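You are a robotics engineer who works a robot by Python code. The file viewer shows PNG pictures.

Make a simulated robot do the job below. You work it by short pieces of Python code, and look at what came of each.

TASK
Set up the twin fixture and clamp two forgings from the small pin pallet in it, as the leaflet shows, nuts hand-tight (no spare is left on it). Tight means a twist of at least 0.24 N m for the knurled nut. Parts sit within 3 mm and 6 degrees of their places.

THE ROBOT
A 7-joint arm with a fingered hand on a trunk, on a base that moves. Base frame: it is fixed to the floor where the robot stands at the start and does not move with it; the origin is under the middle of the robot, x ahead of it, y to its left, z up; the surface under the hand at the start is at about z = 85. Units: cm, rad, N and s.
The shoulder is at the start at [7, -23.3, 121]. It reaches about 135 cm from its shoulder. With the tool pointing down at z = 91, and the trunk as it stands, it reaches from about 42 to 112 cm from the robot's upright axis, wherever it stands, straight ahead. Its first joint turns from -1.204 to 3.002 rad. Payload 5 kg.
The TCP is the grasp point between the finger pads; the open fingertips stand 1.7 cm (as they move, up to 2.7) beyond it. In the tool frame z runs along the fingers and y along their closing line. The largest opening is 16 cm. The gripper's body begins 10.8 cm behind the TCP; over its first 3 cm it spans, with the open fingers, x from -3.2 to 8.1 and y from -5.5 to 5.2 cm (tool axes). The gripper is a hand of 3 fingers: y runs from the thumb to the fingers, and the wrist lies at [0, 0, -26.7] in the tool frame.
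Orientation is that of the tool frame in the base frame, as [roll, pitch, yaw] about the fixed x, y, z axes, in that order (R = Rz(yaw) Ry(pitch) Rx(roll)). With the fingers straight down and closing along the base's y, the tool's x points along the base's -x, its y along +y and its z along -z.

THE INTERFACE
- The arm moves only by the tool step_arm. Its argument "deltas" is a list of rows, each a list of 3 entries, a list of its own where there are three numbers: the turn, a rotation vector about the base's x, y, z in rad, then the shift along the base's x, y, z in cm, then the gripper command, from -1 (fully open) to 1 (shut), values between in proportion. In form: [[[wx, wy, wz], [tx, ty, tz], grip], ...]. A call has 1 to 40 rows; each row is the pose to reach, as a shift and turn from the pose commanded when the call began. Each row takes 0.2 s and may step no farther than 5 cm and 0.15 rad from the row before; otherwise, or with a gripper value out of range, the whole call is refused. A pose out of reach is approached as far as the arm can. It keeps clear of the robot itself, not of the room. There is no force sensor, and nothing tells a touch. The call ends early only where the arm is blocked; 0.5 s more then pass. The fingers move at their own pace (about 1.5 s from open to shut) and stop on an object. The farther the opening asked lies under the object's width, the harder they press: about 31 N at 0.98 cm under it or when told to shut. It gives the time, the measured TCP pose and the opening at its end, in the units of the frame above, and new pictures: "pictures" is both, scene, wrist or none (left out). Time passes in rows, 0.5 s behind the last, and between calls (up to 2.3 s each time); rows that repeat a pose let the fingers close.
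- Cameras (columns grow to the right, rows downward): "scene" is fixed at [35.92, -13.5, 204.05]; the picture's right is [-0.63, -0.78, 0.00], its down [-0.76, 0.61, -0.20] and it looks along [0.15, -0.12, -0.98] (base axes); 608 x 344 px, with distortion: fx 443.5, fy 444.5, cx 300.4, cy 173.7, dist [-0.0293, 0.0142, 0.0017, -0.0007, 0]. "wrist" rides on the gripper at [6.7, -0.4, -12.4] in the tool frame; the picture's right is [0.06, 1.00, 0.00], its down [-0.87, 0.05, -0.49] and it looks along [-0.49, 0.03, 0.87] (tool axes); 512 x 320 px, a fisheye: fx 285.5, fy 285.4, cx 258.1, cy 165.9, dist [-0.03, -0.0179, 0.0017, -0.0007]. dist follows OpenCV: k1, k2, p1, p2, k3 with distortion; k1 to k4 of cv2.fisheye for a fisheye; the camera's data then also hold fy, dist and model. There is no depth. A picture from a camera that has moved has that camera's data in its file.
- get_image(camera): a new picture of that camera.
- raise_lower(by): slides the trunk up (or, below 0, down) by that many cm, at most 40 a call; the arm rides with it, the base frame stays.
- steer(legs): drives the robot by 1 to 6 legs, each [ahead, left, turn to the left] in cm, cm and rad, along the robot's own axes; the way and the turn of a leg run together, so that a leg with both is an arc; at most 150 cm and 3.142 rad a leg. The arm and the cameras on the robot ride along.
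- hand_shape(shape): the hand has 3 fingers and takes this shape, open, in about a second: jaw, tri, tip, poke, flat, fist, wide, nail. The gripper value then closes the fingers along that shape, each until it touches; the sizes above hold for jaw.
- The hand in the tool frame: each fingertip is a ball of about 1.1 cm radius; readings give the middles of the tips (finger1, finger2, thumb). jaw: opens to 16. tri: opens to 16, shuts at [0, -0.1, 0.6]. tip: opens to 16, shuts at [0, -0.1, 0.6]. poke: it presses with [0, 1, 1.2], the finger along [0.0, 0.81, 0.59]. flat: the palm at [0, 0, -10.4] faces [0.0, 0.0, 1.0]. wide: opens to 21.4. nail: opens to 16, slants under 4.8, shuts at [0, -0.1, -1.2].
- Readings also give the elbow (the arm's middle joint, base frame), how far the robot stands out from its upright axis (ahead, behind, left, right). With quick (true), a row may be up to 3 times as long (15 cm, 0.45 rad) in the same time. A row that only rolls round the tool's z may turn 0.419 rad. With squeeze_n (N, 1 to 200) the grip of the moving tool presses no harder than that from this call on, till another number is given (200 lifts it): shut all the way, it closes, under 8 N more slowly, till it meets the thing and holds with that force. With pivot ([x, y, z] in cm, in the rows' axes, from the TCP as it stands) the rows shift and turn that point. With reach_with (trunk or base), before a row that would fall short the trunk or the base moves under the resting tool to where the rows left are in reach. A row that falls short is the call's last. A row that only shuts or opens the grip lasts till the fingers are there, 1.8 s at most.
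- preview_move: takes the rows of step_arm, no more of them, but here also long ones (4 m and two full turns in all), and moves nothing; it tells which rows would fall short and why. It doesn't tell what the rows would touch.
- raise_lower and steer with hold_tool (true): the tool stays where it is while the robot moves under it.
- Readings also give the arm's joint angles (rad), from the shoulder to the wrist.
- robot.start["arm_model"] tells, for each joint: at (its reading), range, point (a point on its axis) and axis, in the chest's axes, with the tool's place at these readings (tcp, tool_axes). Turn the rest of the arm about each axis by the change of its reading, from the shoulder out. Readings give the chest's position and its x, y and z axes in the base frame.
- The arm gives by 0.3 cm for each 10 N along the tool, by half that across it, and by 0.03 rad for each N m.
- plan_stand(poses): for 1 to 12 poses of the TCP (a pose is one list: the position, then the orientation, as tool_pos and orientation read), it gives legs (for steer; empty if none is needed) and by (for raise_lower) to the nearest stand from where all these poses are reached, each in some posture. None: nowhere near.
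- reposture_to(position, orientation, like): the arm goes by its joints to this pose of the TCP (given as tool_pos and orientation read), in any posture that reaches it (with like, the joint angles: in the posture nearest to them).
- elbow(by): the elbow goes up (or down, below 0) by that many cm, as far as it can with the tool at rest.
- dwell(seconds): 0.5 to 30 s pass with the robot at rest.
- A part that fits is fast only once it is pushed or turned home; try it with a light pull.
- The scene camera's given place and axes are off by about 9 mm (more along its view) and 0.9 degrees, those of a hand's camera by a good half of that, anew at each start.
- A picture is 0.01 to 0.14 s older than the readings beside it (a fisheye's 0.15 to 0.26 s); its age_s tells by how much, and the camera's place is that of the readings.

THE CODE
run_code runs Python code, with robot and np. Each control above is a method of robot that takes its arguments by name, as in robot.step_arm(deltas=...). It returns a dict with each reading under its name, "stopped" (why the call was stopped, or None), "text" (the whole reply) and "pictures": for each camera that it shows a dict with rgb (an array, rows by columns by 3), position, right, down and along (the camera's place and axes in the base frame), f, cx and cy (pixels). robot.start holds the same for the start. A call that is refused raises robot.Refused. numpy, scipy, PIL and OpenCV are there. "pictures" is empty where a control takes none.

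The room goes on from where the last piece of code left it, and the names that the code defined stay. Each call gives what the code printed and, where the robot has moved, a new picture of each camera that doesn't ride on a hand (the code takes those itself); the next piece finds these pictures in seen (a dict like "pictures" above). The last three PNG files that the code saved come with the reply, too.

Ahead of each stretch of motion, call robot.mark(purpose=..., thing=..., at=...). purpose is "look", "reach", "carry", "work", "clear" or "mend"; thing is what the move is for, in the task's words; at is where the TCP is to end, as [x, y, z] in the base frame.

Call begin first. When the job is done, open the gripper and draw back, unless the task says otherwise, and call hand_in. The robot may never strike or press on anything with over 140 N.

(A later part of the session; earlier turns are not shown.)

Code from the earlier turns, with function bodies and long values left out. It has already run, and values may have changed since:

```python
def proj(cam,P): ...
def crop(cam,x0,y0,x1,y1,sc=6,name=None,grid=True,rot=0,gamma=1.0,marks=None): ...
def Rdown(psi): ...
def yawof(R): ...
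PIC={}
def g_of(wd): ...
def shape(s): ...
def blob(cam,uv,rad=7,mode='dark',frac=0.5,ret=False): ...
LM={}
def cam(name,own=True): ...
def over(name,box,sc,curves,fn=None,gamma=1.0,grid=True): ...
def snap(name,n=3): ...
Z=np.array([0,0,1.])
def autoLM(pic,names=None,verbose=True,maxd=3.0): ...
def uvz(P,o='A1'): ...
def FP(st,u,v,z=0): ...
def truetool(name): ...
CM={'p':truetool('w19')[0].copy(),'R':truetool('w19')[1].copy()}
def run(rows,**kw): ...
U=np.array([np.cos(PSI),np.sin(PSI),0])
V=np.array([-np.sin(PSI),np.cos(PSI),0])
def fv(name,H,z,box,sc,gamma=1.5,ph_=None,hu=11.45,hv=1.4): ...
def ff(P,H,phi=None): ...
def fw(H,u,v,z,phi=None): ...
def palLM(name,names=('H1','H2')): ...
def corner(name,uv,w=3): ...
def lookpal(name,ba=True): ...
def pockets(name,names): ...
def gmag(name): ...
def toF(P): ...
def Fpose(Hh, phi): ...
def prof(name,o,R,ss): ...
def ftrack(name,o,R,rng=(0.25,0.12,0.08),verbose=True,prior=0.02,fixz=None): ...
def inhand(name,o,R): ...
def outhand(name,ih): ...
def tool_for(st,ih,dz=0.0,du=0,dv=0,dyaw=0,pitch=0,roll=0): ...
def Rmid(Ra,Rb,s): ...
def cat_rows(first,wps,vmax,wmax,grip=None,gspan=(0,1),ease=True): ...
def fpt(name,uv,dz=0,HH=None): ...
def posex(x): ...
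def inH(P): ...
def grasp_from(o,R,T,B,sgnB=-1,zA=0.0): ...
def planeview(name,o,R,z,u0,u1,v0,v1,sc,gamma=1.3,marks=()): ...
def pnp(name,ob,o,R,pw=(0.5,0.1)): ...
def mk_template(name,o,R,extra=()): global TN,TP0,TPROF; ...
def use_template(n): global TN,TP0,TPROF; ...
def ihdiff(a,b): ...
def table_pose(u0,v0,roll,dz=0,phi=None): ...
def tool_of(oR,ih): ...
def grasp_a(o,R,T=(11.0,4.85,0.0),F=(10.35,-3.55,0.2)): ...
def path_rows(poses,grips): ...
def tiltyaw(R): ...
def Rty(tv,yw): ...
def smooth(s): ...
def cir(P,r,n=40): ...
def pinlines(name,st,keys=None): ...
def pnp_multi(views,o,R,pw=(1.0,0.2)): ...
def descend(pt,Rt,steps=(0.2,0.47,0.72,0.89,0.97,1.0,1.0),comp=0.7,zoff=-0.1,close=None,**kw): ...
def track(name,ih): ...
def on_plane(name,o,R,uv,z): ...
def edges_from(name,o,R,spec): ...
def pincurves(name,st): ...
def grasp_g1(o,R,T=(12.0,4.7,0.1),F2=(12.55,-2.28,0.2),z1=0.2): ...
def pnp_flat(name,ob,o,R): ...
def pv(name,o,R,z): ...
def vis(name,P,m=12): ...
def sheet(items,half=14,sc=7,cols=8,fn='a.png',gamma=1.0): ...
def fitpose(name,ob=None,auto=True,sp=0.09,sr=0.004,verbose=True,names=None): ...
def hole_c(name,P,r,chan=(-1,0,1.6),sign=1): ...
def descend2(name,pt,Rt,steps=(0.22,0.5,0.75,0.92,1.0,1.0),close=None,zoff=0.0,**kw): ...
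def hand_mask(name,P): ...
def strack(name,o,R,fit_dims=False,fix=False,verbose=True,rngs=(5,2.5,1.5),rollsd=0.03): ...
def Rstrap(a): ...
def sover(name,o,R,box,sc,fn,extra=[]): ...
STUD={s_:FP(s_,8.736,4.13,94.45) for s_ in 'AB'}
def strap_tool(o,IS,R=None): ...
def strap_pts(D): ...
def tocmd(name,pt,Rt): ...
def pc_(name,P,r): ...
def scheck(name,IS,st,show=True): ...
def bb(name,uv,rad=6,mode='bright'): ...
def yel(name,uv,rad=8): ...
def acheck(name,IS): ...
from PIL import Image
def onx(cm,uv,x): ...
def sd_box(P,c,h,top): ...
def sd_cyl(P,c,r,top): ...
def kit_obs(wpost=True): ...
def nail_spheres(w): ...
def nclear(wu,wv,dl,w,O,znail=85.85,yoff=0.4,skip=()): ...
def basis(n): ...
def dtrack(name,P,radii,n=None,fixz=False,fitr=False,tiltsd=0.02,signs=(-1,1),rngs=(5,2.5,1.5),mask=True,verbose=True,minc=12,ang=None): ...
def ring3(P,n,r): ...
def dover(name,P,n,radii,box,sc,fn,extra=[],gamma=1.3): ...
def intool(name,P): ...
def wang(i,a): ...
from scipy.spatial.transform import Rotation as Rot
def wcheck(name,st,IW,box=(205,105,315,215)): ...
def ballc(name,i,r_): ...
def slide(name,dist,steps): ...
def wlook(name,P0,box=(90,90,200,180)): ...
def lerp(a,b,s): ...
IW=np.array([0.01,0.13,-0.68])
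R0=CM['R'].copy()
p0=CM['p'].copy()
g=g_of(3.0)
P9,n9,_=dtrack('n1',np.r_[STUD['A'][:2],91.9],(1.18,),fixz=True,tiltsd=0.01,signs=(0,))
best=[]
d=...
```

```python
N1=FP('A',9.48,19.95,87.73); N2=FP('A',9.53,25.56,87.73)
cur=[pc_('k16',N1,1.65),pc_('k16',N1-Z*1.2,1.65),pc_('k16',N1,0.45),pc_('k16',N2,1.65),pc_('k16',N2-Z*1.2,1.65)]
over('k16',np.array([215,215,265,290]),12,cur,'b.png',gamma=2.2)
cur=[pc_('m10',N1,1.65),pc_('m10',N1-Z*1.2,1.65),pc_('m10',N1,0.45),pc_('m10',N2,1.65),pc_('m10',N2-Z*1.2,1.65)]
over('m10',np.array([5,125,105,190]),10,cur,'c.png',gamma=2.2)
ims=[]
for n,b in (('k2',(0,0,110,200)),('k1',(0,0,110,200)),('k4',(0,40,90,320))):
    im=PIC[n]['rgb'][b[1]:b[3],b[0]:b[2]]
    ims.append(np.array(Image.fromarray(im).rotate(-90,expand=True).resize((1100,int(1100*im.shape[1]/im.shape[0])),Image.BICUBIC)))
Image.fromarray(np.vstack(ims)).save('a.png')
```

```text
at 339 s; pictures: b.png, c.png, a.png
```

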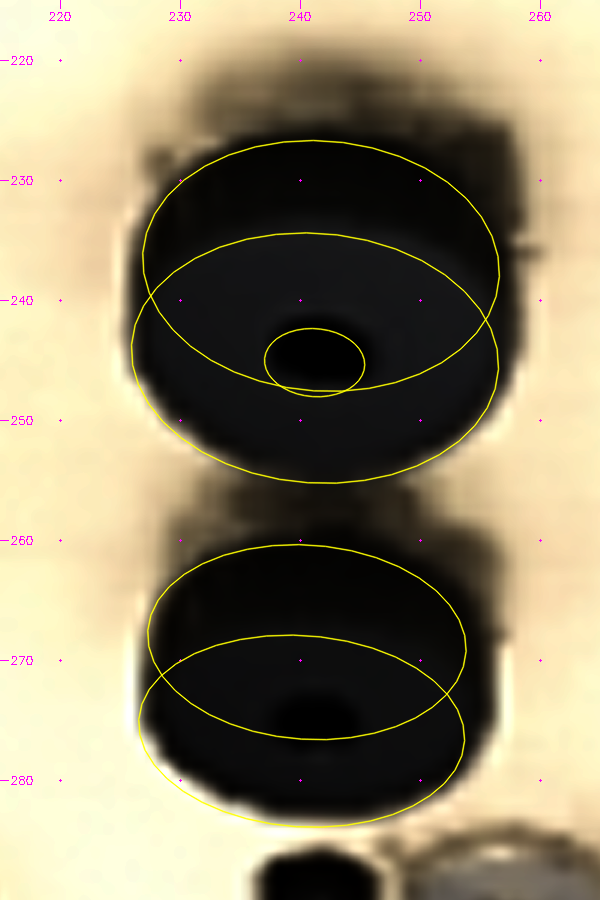

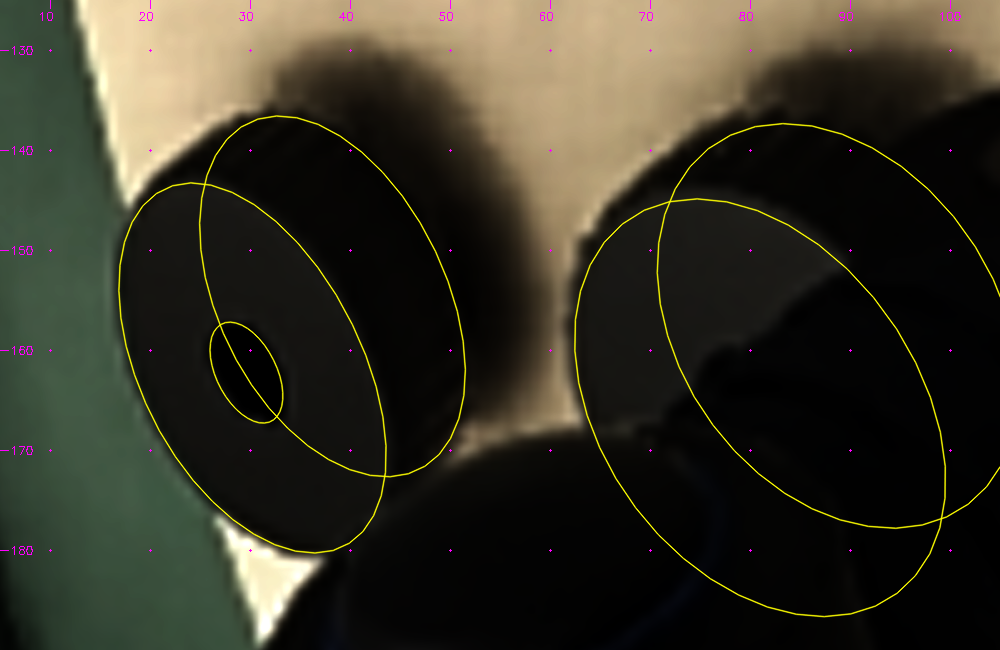

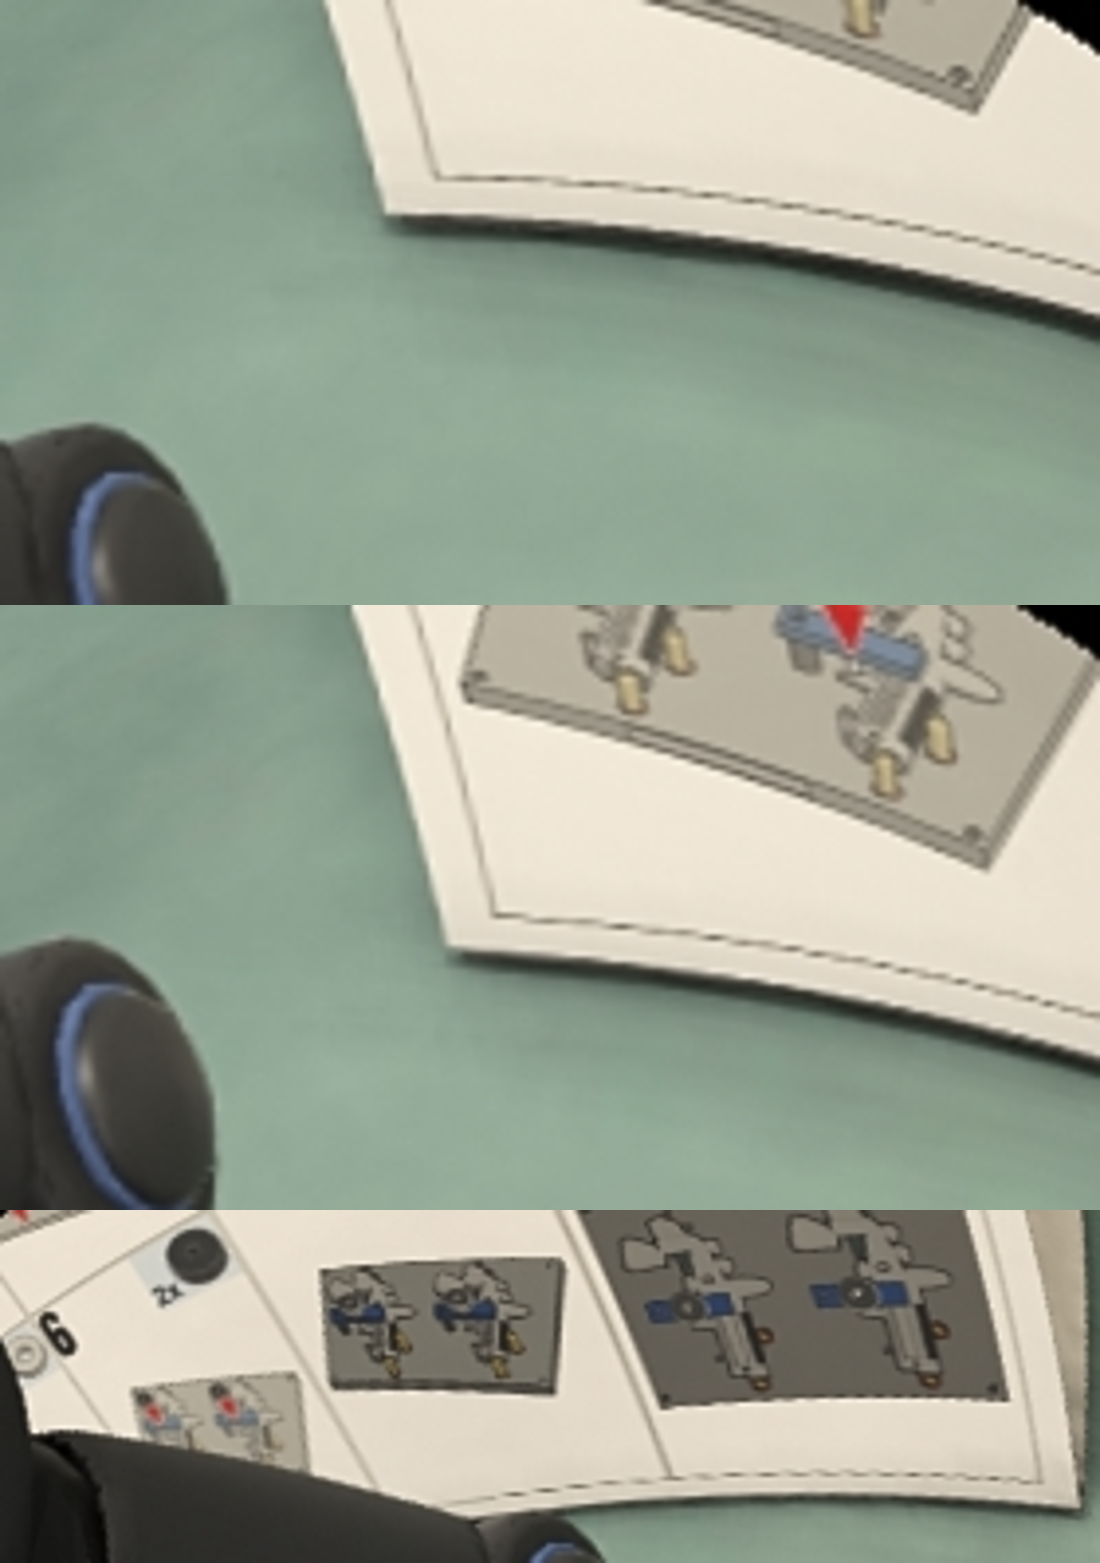

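```python
def rows_un(poses,grips):
    rows=[]; prev=np.zeros(3)
    for (p_,R_),g_ in zip(poses,grips):
        w=Rot.from_matrix(R_@CM['R'].T).as_rotvec(); a=np.linalg.norm(w)
        if a>1e-9:
            ax=w/a; w=min([ax*(a+2*np.pi*k) for k in (-1,0,1)],key=lambda x:np.linalg.norm(x-prev))
        elif np.linalg.norm(prev)>np.pi: w=prev/np.linalg.norm(prev)*2*np.pi
        prev=w; rows.append([[float(x) for x in w],[float(x) for x in p_-CM['p']],float(g_)])
    return rows
def ease(n,acc=3):
    v=np.ones(n)
    for i in range(acc-1): v[i]=v[-1-i]=(i+1)/acc
    return np.cumsum(v)/v.sum()
ya=np.radians(204); Rn=Rdown(ya); y0=yawof(CM['R']); print(np.degrees(y0))
hv=N1-Rn[:,1]*0.29; hv[2]=90.6
g41=g_of(4.2)
n=14; S=ease(n)
p0=CM['p'].copy()
poses=[];gs=[]
for s in S:
    sx=min(1,s*1.15); sx=sx*sx*(3-2*sx)
    sz=np.clip((s-0.45)/0.55,0,1); sz=sz*sz*(3-2*sz)
    p_=np.r_[lerp(p0,hv,sx)[:2],lerp(p0[2]+0.3,hv[2],sz)]
    poses.append((p_,Rdown(lerp(y0,ya,s)))); gs.append(lerp(-1,g41,min(1,(s+0.08)*2)))
rows=rows_un(poses,gs)
print([np.round(uvz(p_),1).tolist() for p_,_ in poses]); print(np.round([r_[0][2] for r_ in rows],2))
print(robot.preview_move(deltas=rows)['text'])
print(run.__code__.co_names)
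```

```text
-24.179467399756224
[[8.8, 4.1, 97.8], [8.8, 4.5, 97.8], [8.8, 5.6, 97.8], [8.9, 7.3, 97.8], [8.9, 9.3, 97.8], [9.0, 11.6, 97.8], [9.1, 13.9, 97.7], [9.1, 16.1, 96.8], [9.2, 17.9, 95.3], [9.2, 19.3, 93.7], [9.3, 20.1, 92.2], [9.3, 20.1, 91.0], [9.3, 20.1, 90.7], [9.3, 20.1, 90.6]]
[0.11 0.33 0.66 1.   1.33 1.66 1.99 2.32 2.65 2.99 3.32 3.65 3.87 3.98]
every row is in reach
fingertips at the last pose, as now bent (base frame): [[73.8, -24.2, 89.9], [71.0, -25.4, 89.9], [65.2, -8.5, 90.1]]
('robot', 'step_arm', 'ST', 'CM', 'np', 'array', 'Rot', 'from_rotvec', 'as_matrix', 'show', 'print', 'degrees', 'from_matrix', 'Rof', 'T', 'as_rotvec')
at 339 s; pictures: scene
```

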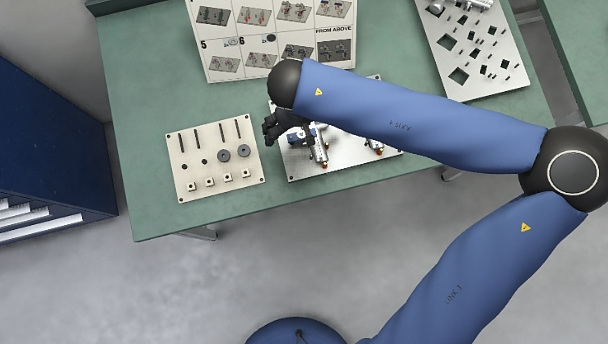

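```python
robot.mark(purpose='reach',thing='knurled nut',at=[float(hv[0]),float(hv[1]),87.95])
r=run(rows+[rows[-1]],quick=True,squeeze_n=25)
snap('n2'); fitpose('n2')
Pn,nn,rr=dtrack('n2',N1,(1.68,0.45),fixz=True,fitr=True,tiltsd=0.001,signs=(0,0),minc=4,ang=lambda i,a:(i==1 or 0<a<180))
print(intool('n2',Pn))
dover('n2',Pn,nn,rr,[200,80,320,200],7,'b.png',gamma=2.0)
crop(PIC['n2'],0,0,512,320,2,'a.png',gamma=1.5)
```

```text
t 342.2 pos [68.95, -16.67, 90.74] yaw -155.88 tilt [-0. -0.] w 4.16 stop None 
  tips [[1.46, 3.16, 0.61], [-1.55, 3.03, 0.59], [0.01, -3.32, 0.5]] q [-0.405, 2.328, -0.082, 2.073, -0.745, 0.339, -2.517]
  read-cmd [0.1  0.09 0.14] [-0.23  0.15  0.12]
n2 [] tool-read (u,v,z) [0. 0. 0.]
n2 n [31 60] mad 0.21 uvz [ 9.56 20.06 87.73] tilt [-0. -0.] r [1.72 0.47]
[0.01 0.31 3.01]
at 342 s; pictures: scene, b.png, a.png
```

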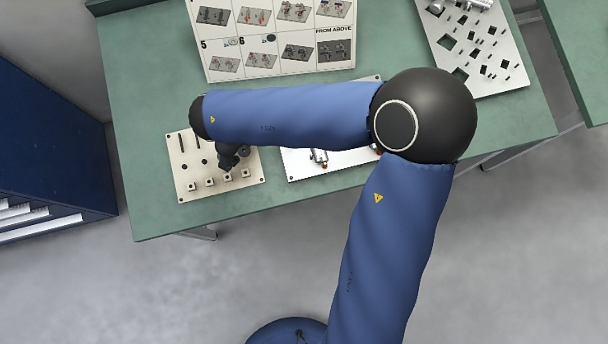

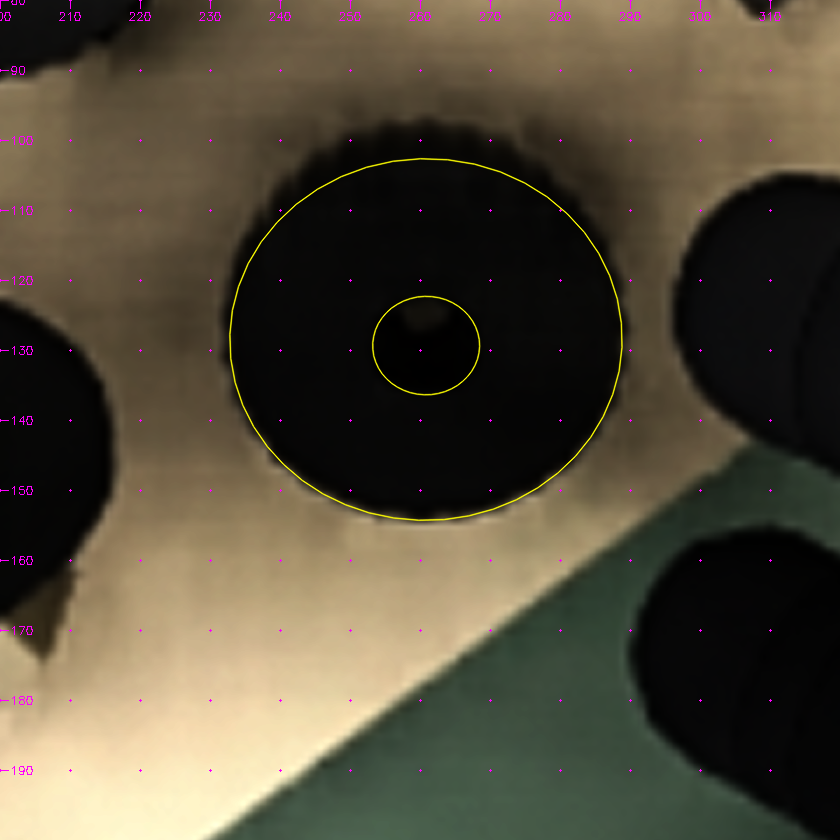

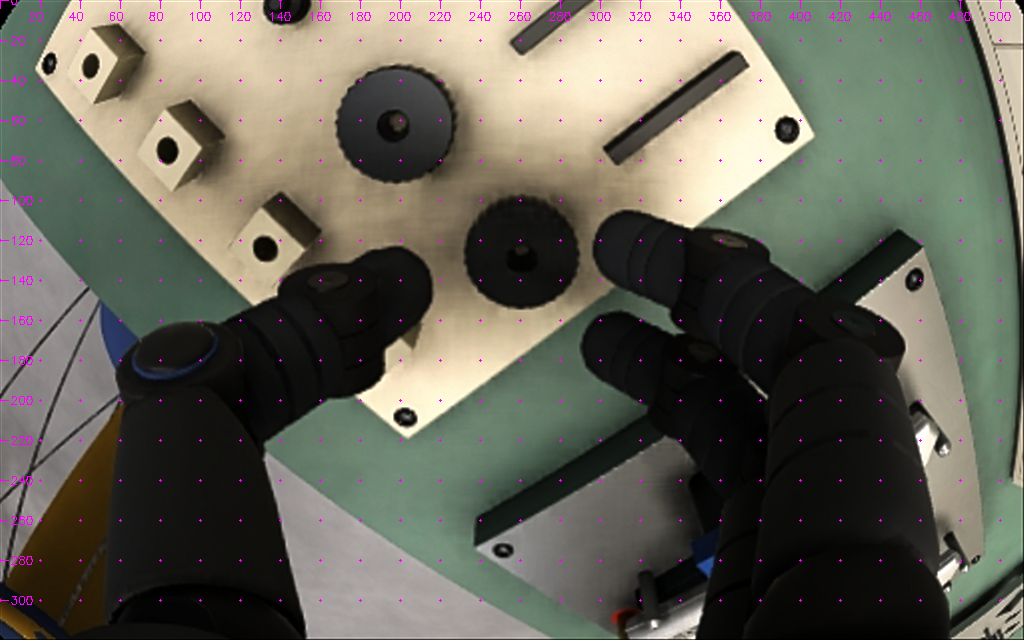

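```python
snap('n3')
c=cam('n3'); ob=[]
for k,uv in dict(KnL=(24.5,31.5),KfR=(393.5,65),KnR=(202.5,208.5),FnL=(251.5,275),FfL=(457,139.5)).items():
    b=blob(PIC['n3'],uv,6); print(k,np.round(proj(c,np.array([LM[k]]))[0],1),np.round(b,1)); ob.append((k,np.array(LM[k]),b,0.4))
fitpose('n3',ob=ob,auto=False,sp=0.15,sr=0.01)
p,Rr=truetool('n3'); print(np.degrees(Rot.from_matrix(Rr@PIC['n3']['tool_R'].T).as_rotvec()))
Pn,nn,rr=dtrack('n3',N1,(1.68,0.45),fixz=True,fitr=True,tiltsd=0.001,signs=(0,0),minc=4,ang=lambda i,a:(i==1 or 0<a<180))
print(intool('n3',Pn))
Pn2,nn,rr=dtrack('n3',N2,(1.68,0.45),fixz=True,fitr=True,tiltsd=0.001,signs=(0,0),minc=4,ang=lambda i,a:(i==1 or 30<a<180))
crop(PIC['n3'],160,25,300,165,7,'a.png',gamma=1.9)
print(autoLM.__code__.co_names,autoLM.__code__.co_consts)
```

```text
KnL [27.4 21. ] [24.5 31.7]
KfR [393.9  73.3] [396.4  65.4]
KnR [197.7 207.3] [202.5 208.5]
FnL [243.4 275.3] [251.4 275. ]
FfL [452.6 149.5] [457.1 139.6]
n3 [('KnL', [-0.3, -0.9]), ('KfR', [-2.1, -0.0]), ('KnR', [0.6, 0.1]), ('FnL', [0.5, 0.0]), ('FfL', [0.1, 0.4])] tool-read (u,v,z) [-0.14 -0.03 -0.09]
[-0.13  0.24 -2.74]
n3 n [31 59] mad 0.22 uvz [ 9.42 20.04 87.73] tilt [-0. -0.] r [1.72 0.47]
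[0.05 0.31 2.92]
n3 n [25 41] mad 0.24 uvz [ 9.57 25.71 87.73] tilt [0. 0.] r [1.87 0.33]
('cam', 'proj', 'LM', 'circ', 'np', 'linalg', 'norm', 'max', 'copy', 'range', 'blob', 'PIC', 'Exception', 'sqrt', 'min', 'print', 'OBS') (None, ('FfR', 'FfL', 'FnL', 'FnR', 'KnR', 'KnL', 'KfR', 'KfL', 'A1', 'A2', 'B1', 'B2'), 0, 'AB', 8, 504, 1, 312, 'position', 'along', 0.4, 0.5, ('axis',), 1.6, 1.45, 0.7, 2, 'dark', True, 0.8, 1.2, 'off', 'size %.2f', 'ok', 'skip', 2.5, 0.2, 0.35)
at 342 s; pictures: a.png
```

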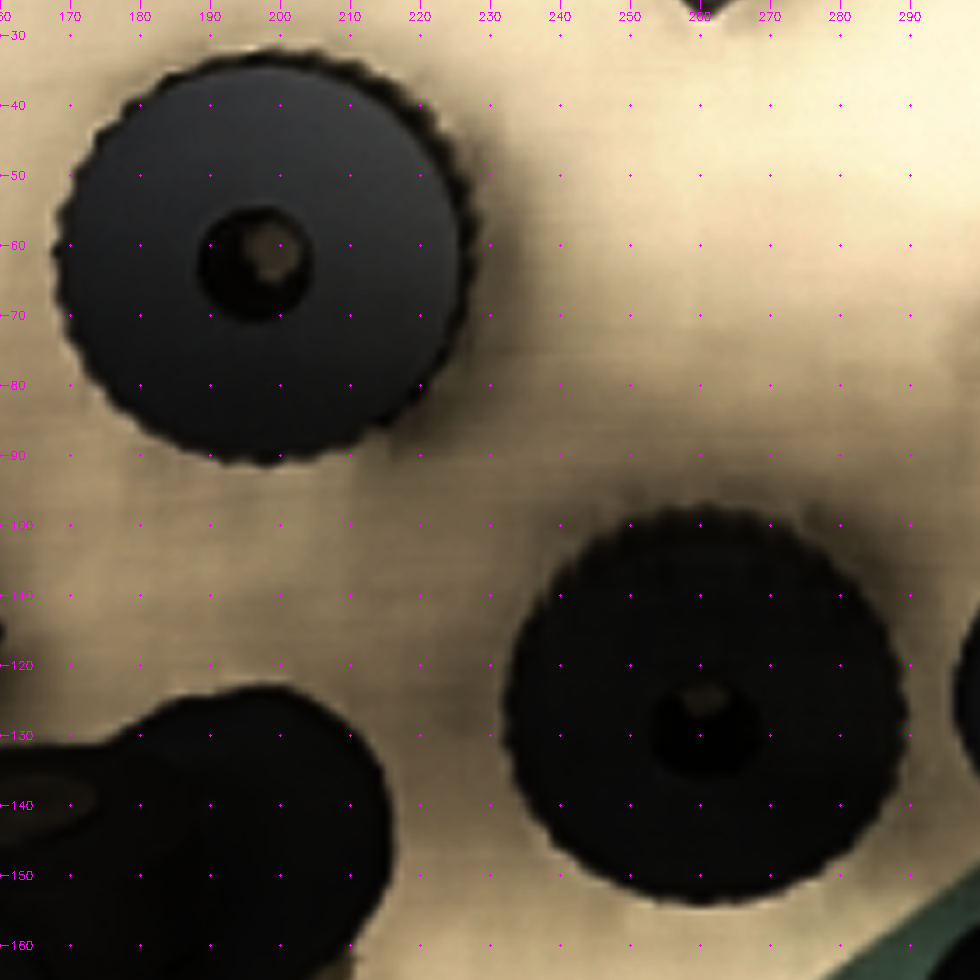

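```python
p0=CM['p'].copy(); R0=CM['R'].copy()
pc=p0+R0@np.array([0.03,0.02,2.8])
r=run(path_rows([(lerp(p0,pc,s),R0) for s in (0.22,0.52,0.8,0.95,1.0)]+[(pc,R0)]*3,[g41]*5+[1]*3),squeeze_n=25)
snap('n4'); fitpose('n4')
def nang(i,a): return True if i==1 else (-3<a<14 or 75<a<150)
Pn,nn,rr=dtrack('n4',Pn,(1.70,0.47),fixz=True,tiltsd=0.001,signs=(0,0),minc=3,ang=nang)
print(intool('n4',Pn))
dover('n4',Pn,nn,rr,[190,90,330,215],7,'b.png',gamma=2.2)
```

```text
t 344.5 pos [69.16, -16.76, 87.89] yaw -156.11 tilt [-0.01 -0.  ] w 2.57 stop None 
  tips [[1.54, 2.28, 0.63], [-1.46, 2.35, 0.61], [0.0, -2.32, 0.37]] q [-0.457, 2.311, -0.073, 2.066, -0.726, 0.302, -2.513]
  read-cmd [0.28 0.01 0.09] [-0.11  0.33 -0.11]
n4 [('FfL', [0.1, 0.0]), ('FnL', [0.1, -0.1]), ('KnR', [-0.0, 0.0]), ('KfR', [-0.1, 0.1])] tool-read (u,v,z) [-0.2  -0.1  -0.16]
n4 n [16 59] mad 0.19 uvz [ 9.52 19.93 87.73] tilt [ 0. -0.] r [1.7  0.47]
[-0.07  0.29 -0.  ]
at 345 s; pictures: scene, b.png
```

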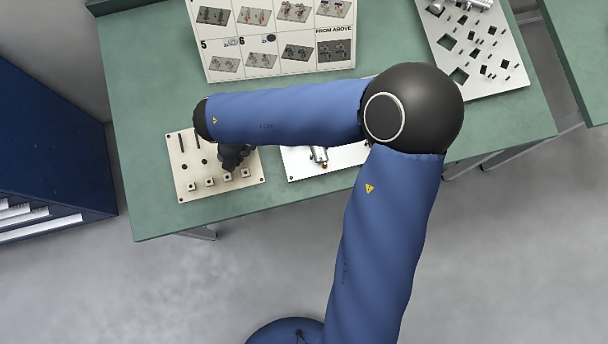

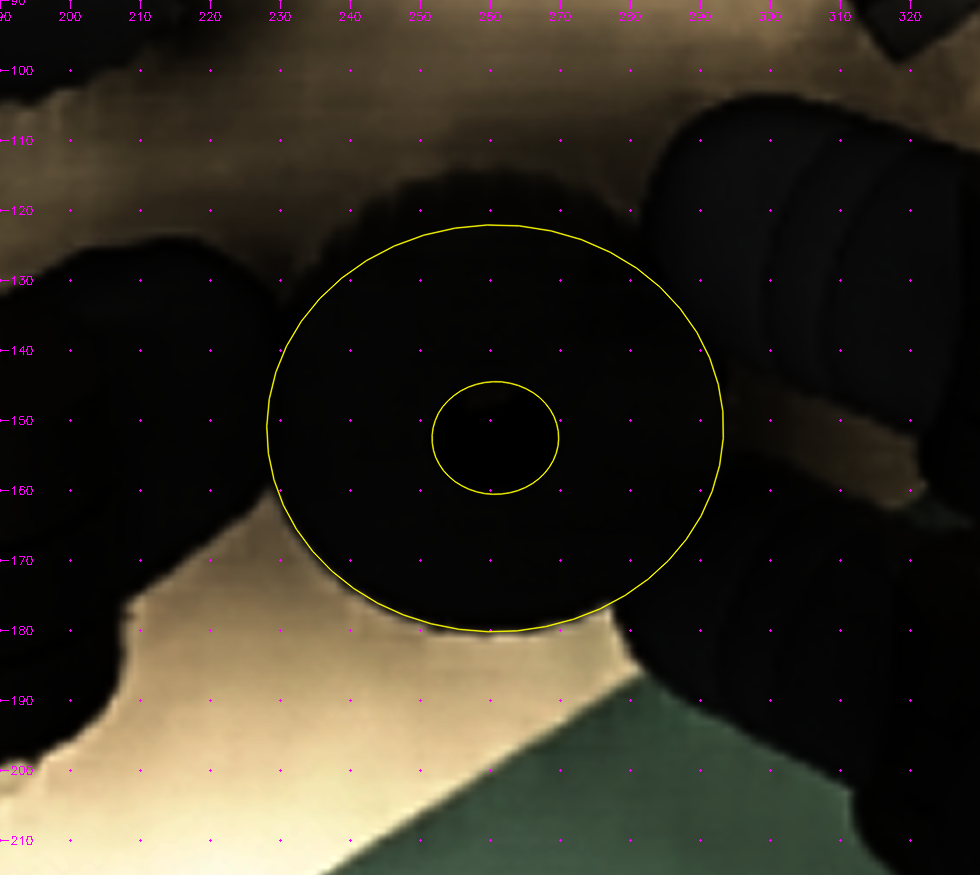

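```python
IN=np.array([-0.03,0.29,0.0]); NH=1.87
Ra=Rdown(np.radians(199))
pt=STUD['A']+Z*(NH+0.45)-Ra@IN
robot.mark(purpose='carry',thing='knurled nut',at=[float(x) for x in pt-Z*1.0])
p0=CM['p'].copy(); R0=CM['R'].copy()
first=[(p0+Z*0.6,R0),(p0+Z*1.8,R0),(p0+Z*3.6-V*0.4,R0)]
mids=[(FP('A',9.3,18.3,94.0),0.2),(FP('A',9.1,15.6,96.0),0.4),(FP('A',8.9,12.2,97.2),0.6),(FP('A',8.7,8.8,97.5),0.8)]
poses=first+[(p_,Rmid(R0,Ra,s)) for p_,s in mids]+[(pt+V*2.0+Z*0.6,Ra),(pt+V*0.5+Z*0.3,Ra),(pt+Z*0.05,Ra),(pt,Ra)]
r=run(path_rows(poses,[1]*len(poses)))
def ncheck(name,st,IN,show=True):
    snap(name); fitpose(name)
    p,Rr=truetool(name)
    P_,n_,_=dtrack(name,p+Rr@IN,(1.70,0.47),n=-Rr[:,2],fixz=True,tiltsd=0.003,ang=nang,signs=(0,0),minc=3,rngs=(4,2,1.5))
    print('in tool',np.round(intool(name,P_),3),'bottom - stud',np.round(uvz(P_+Rr[:,2]*NH)-uvz(STUD[st]),3))
    if show:
        dover(name,P_,n_,(1.70,0.47),[195,90,325,210],7,'b.png',extra=[pc_(name,STUD[st],0.3),(proj(cam(name),ring3(P_-n_*1.2,n_,1.7)),1)],gamma=1.8)
        crop(PIC[name],0,0,512,320,2,'a.png',gamma=1.3)
    return P_
Pn=ncheck('n5','A',IN)
```

```text
t 347.0 pos [61.68, -30.9, 96.81] yaw -161.04 tilt [-0.01 -0.  ] w 2.6 stop None 
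  tips [[1.54, 2.28, 0.63], [-1.46, 2.35, 0.61], [0.0, -2.32, 0.37]] q [-0.023, 2.307, -0.456, 2.077, -0.812, 0.431, -2.704]
  read-cmd [-0.06 -0.03  0.04] [-0.04  0.41 -0.04]
n5 [('FfR', [0.1, -0.0]), ('FnL', [-0.1, -0.0]), ('KnR', [-0.0, 0.0])] tool-read (u,v,z) [0.01 0.16 0.03]
n5 n [15 59] mad 0.29 uvz [ 8.67  4.22 96.84] tilt [ 0.4 -0.1] r [1.7  0.47]
in tool [-0.07  0.28  0.  ] bottom - stud [-0.08  0.09  0.52]
at 347 s; pictures: scene, b.png, a.png
```

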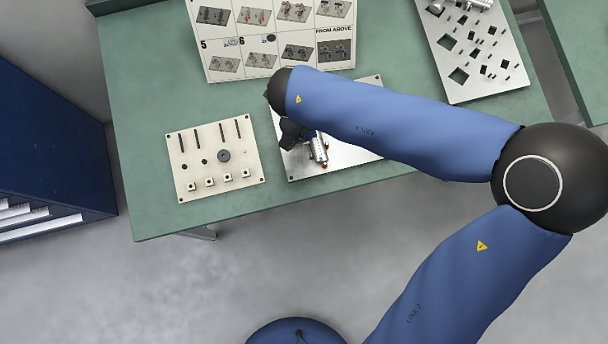

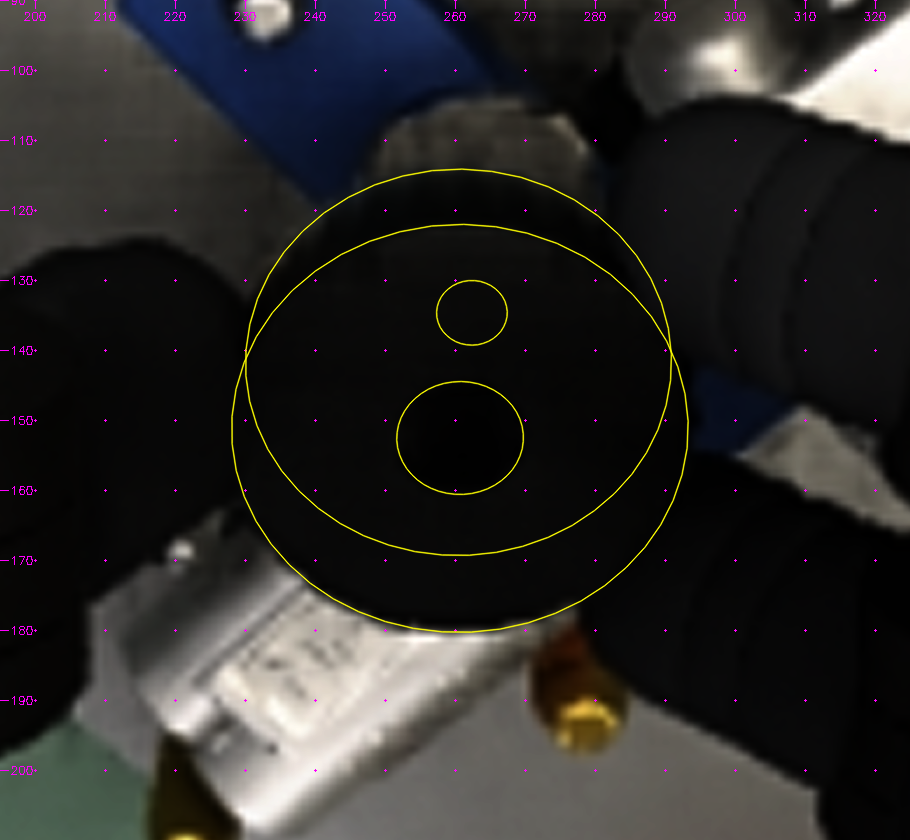

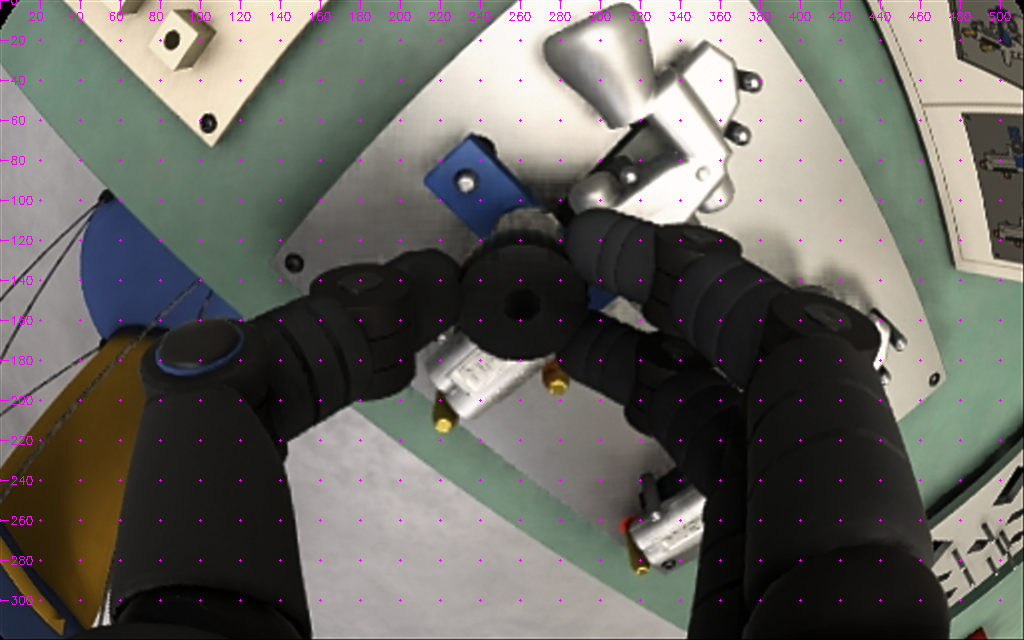

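```python
IN=np.array([-0.05,0.28,0.0])
p0=CM['p'].copy(); R0=CM['R'].copy(); d=U*0.06-V*0.11
r=run(path_rows([(p0+d*1.1-Z*0.1,R0),(p0+d-Z*0.3,R0),(p0+d-Z*0.5,R0),(p0+d-Z*0.75,R0),(p0+d-Z*0.95,R0)],[1]*5))
Pn=ncheck('n6','A',IN)
```

```text
t 348.2 pos [61.77, -30.97, 95.81] yaw -161.04 tilt [-0.01 -0.  ] w 2.6 stop None 
  tips [[1.54, 2.28, 0.63], [-1.46, 2.35, 0.61], [0.0, -2.32, 0.37]] q [-0.033, 2.299, -0.457, 2.075, -0.808, 0.419, -2.705]
  read-cmd [ 0.02  0.02 -0.01] [-0.06  0.46 -0.04]
n6 [('FfR', [0.1, 0.5]), ('FnL', [-0.1, 0.1]), ('FnR', [0.2, -0.6]), ('KnR', [-0.0, -0.0])] tool-read (u,v,z) [-0.05 -0.    0.13]
n6 n [15 56] mad 0.32 uvz [ 8.73  4.02 95.94] tilt [0.5 0.1] r [1.7  0.47]
in tool [-0.07  0.29  0.  ] bottom - stud [-0.01 -0.11 -0.38]
at 348 s; pictures: scene, b.png, a.png
```

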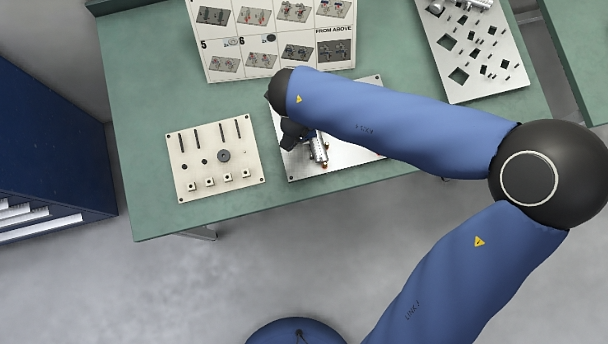

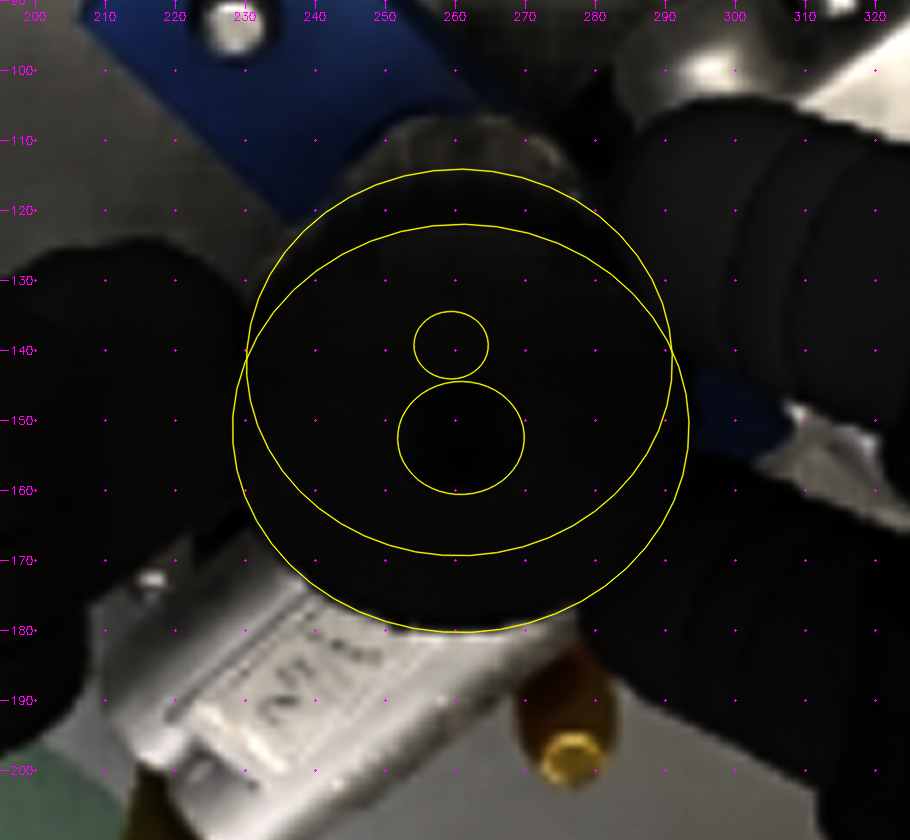

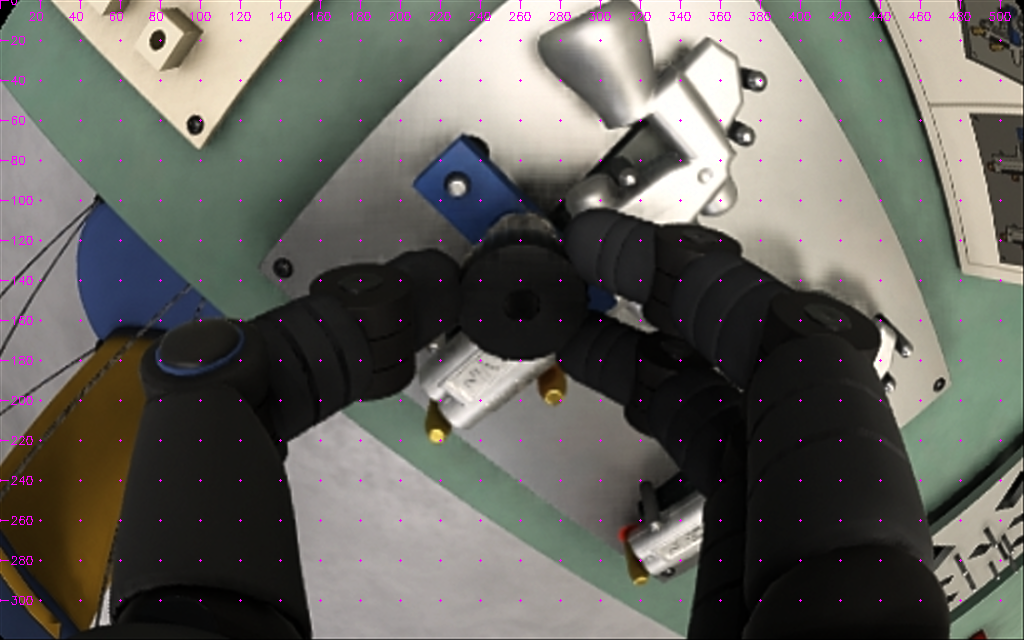

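```python
p0=CM['p'].copy(); R0=CM['R'].copy(); d=V*0.05
r=run(path_rows([(p0+d-Z*0.2,R0),(p0+d-Z*0.45,R0),(p0+d-Z*0.65,R0)],[1]*3))
Pn=ncheck('n7','A',IN)
```

```text
t 349.1 pos [61.88, -30.93, 95.19] yaw -161.04 tilt [-0.01 -0.  ] w 2.6 stop None 
  tips [[1.54, 2.28, 0.63], [-1.46, 2.35, 0.61], [0.0, -2.32, 0.37]] q [-0.04, 2.29, -0.457, 2.075, -0.805, 0.407, -2.704]
  read-cmd [0.11 0.02 0.02] [-0.06  0.46 -0.04]
n7 [('FfR', [0.4, 0.2]), ('FnL', [0.0, 0.1]), ('FnR', [-0.3, -0.6]), ('KnR', [-0.1, -0.0])] tool-read (u,v,z) [-0.09 -0.06  0.12]
n7 n [15 57] mad 0.22 uvz [ 8.77  4.07 95.31] tilt [1.6 0.7] r [1.7  0.47]
in tool [-0.05  0.28 -0.  ] bottom - stud [ 0.03 -0.07 -1.01]
at 349 s; pictures: scene, b.png, a.png
```

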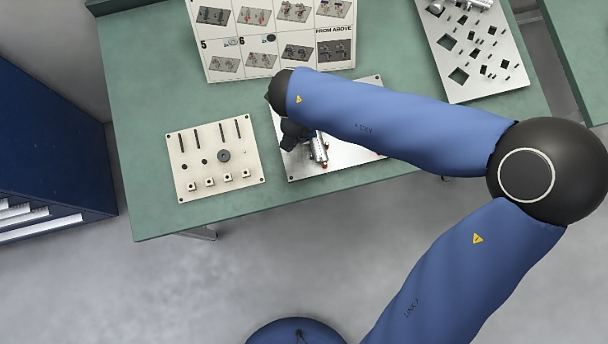

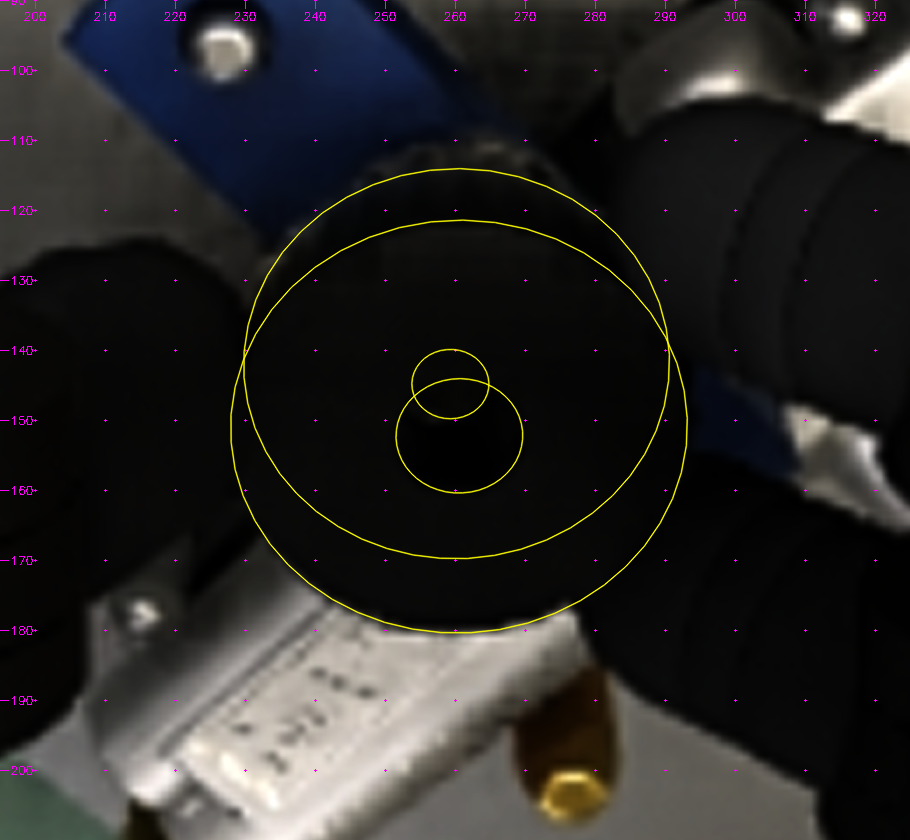

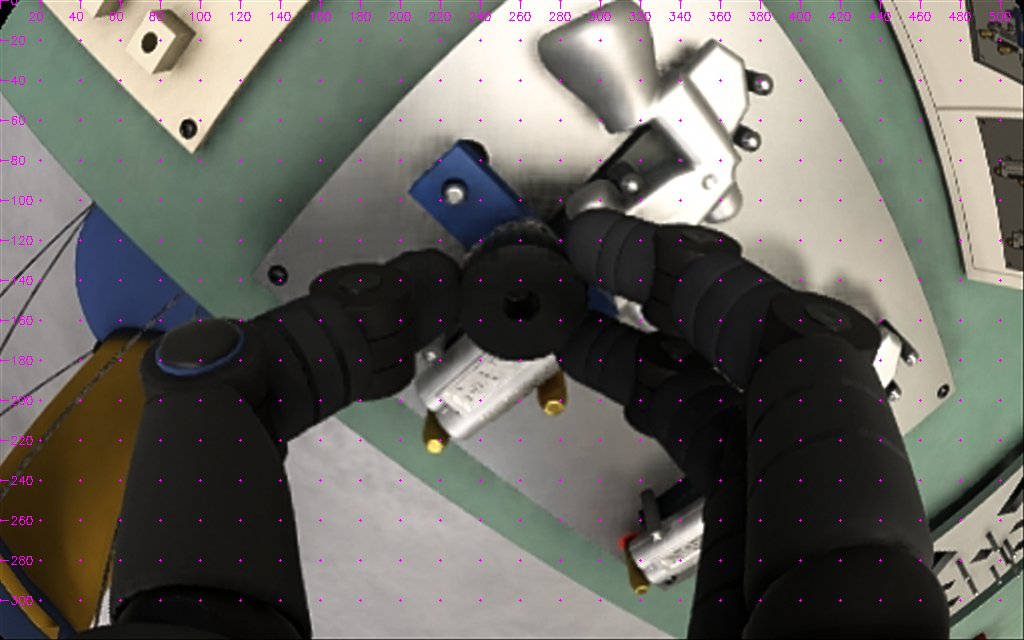

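```python
p0=CM['p'].copy(); R0=CM['R'].copy(); d=V*0.02-U*0.02
r=run(path_rows([(p0+d-Z*0.2,R0),(p0+d-Z*0.5,R0),(p0+d-Z*0.7,R0)],[1]*3))
Pn=ncheck('n8','A',IN)
```

```text
t 350.0 pos [61.73, -30.9, 94.53] yaw -160.98 tilt [-0.01 -0.  ] w 2.58 stop None 
  tips [[1.54, 2.2, 0.58], [-1.46, 2.35, 0.61], [-0.03, -2.39, 0.43]] q [-0.047, 2.283, -0.457, 2.079, -0.801, 0.394, -2.7]
  read-cmd [-0.03  0.02  0.06] [-0.14  0.31  0.02]
n8 [('FfR', [0.6, -0.1]), ('FnL', [0.1, 0.2]), ('FnR', [-1.4, -0.3]), ('KnR', [-0.0, -0.1])] tool-read (u,v,z) [-0.06  0.01  0.04]
n8 n [15 39] mad 0.3 uvz [ 8.6   4.02 94.57] tilt [-3.  -1.4] r [1.7  0.47]
in tool [-0.14  0.3   0.  ] bottom - stud [-0.14 -0.11 -1.75]
at 350 s; pictures: scene, b.png, a.png
```

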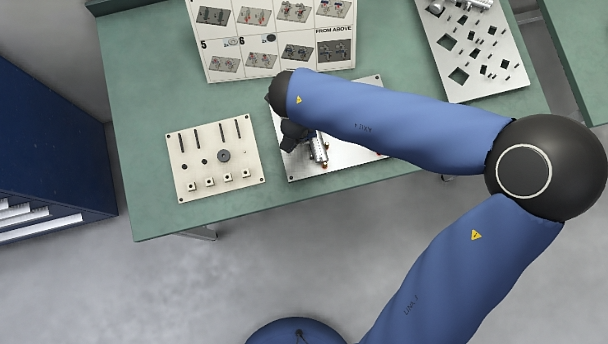

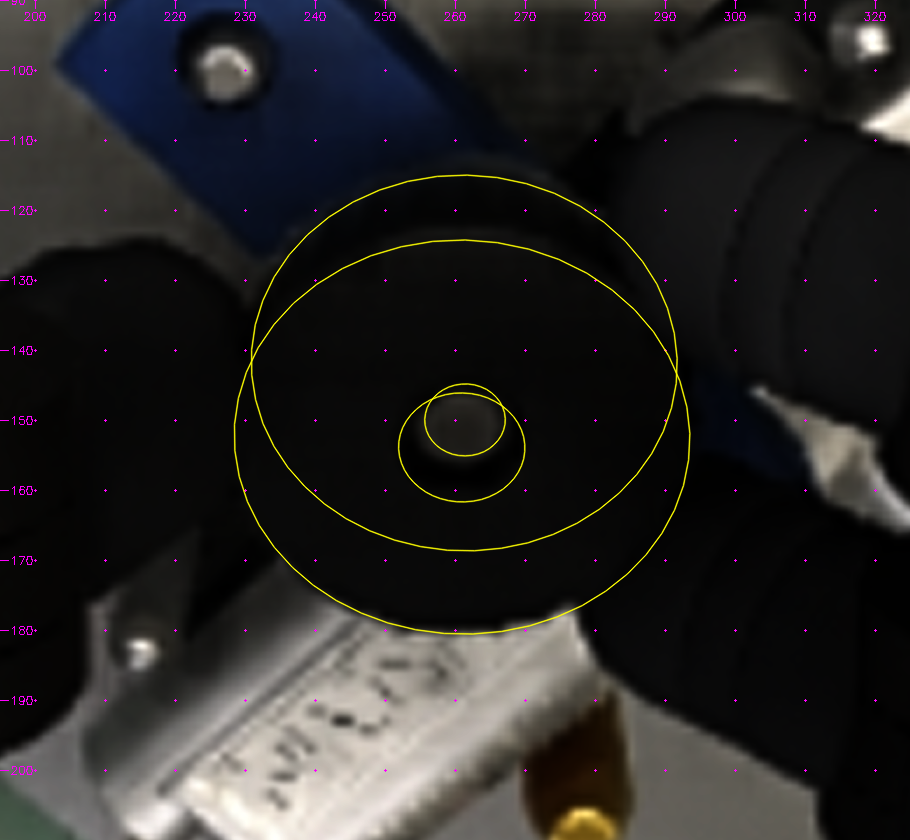

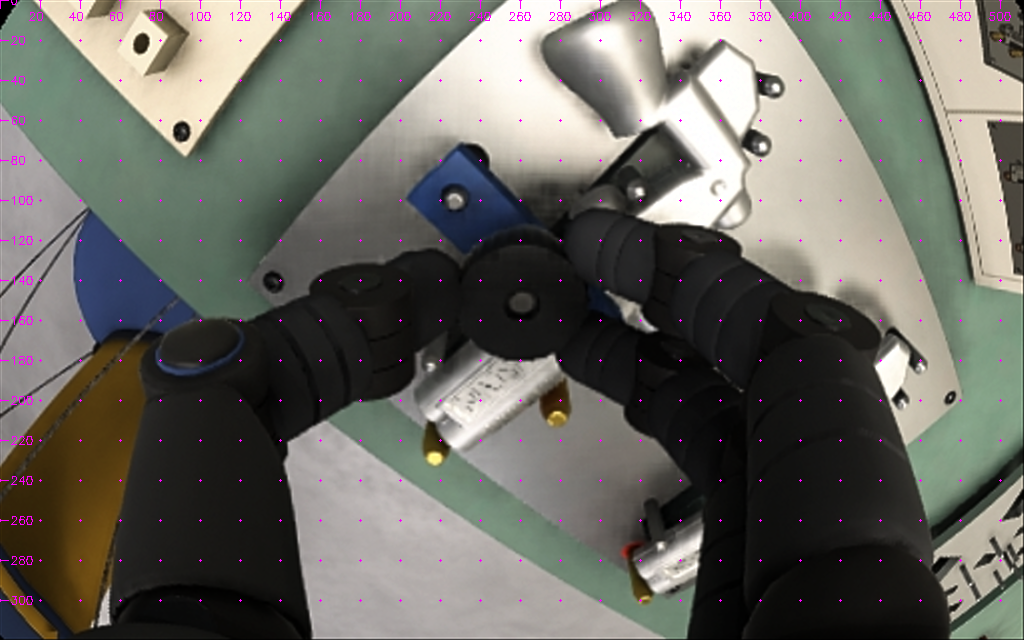

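```python
p0=CM['p'].copy(); R0=CM['R'].copy(); d=U*0.03+V*0.02
r=run(path_rows([(p0+d-Z*0.2,R0),(p0+d-Z*0.4,R0),(p0+d-Z*0.55,R0)],[1]*3))
Pn=ncheck('n9','A',IN)
```

```text
t 350.8 pos [61.71, -30.85, 94.4] yaw -160.98 tilt [-0. -0.] w 2.61 stop None 
  tips [[1.54, 2.2, 0.58], [-1.46, 2.35, 0.61], [0.04, -2.32, 0.45]] q [-0.051, 2.279, -0.456, 2.077, -0.801, 0.389, -2.7]
  read-cmd [-0.09  0.07  0.48] [-0.25  0.28  0.02]
n9 [('FfR', [0.0, -0.0]), ('FnL', [-0.0, 0.1]), ('KnR', [0.0, -0.1])] tool-read (u,v,z) [ 0.04 -0.01  0.04]
n9 n [15 28] mad 0.26 uvz [ 8.56  4.02 94.44] tilt [-5. -2.] r [1.7  0.47]
in tool [-0.23  0.24  0.  ] bottom - stud [-0.18 -0.12 -1.88]
at 351 s; pictures: scene, b.png, a.png
```

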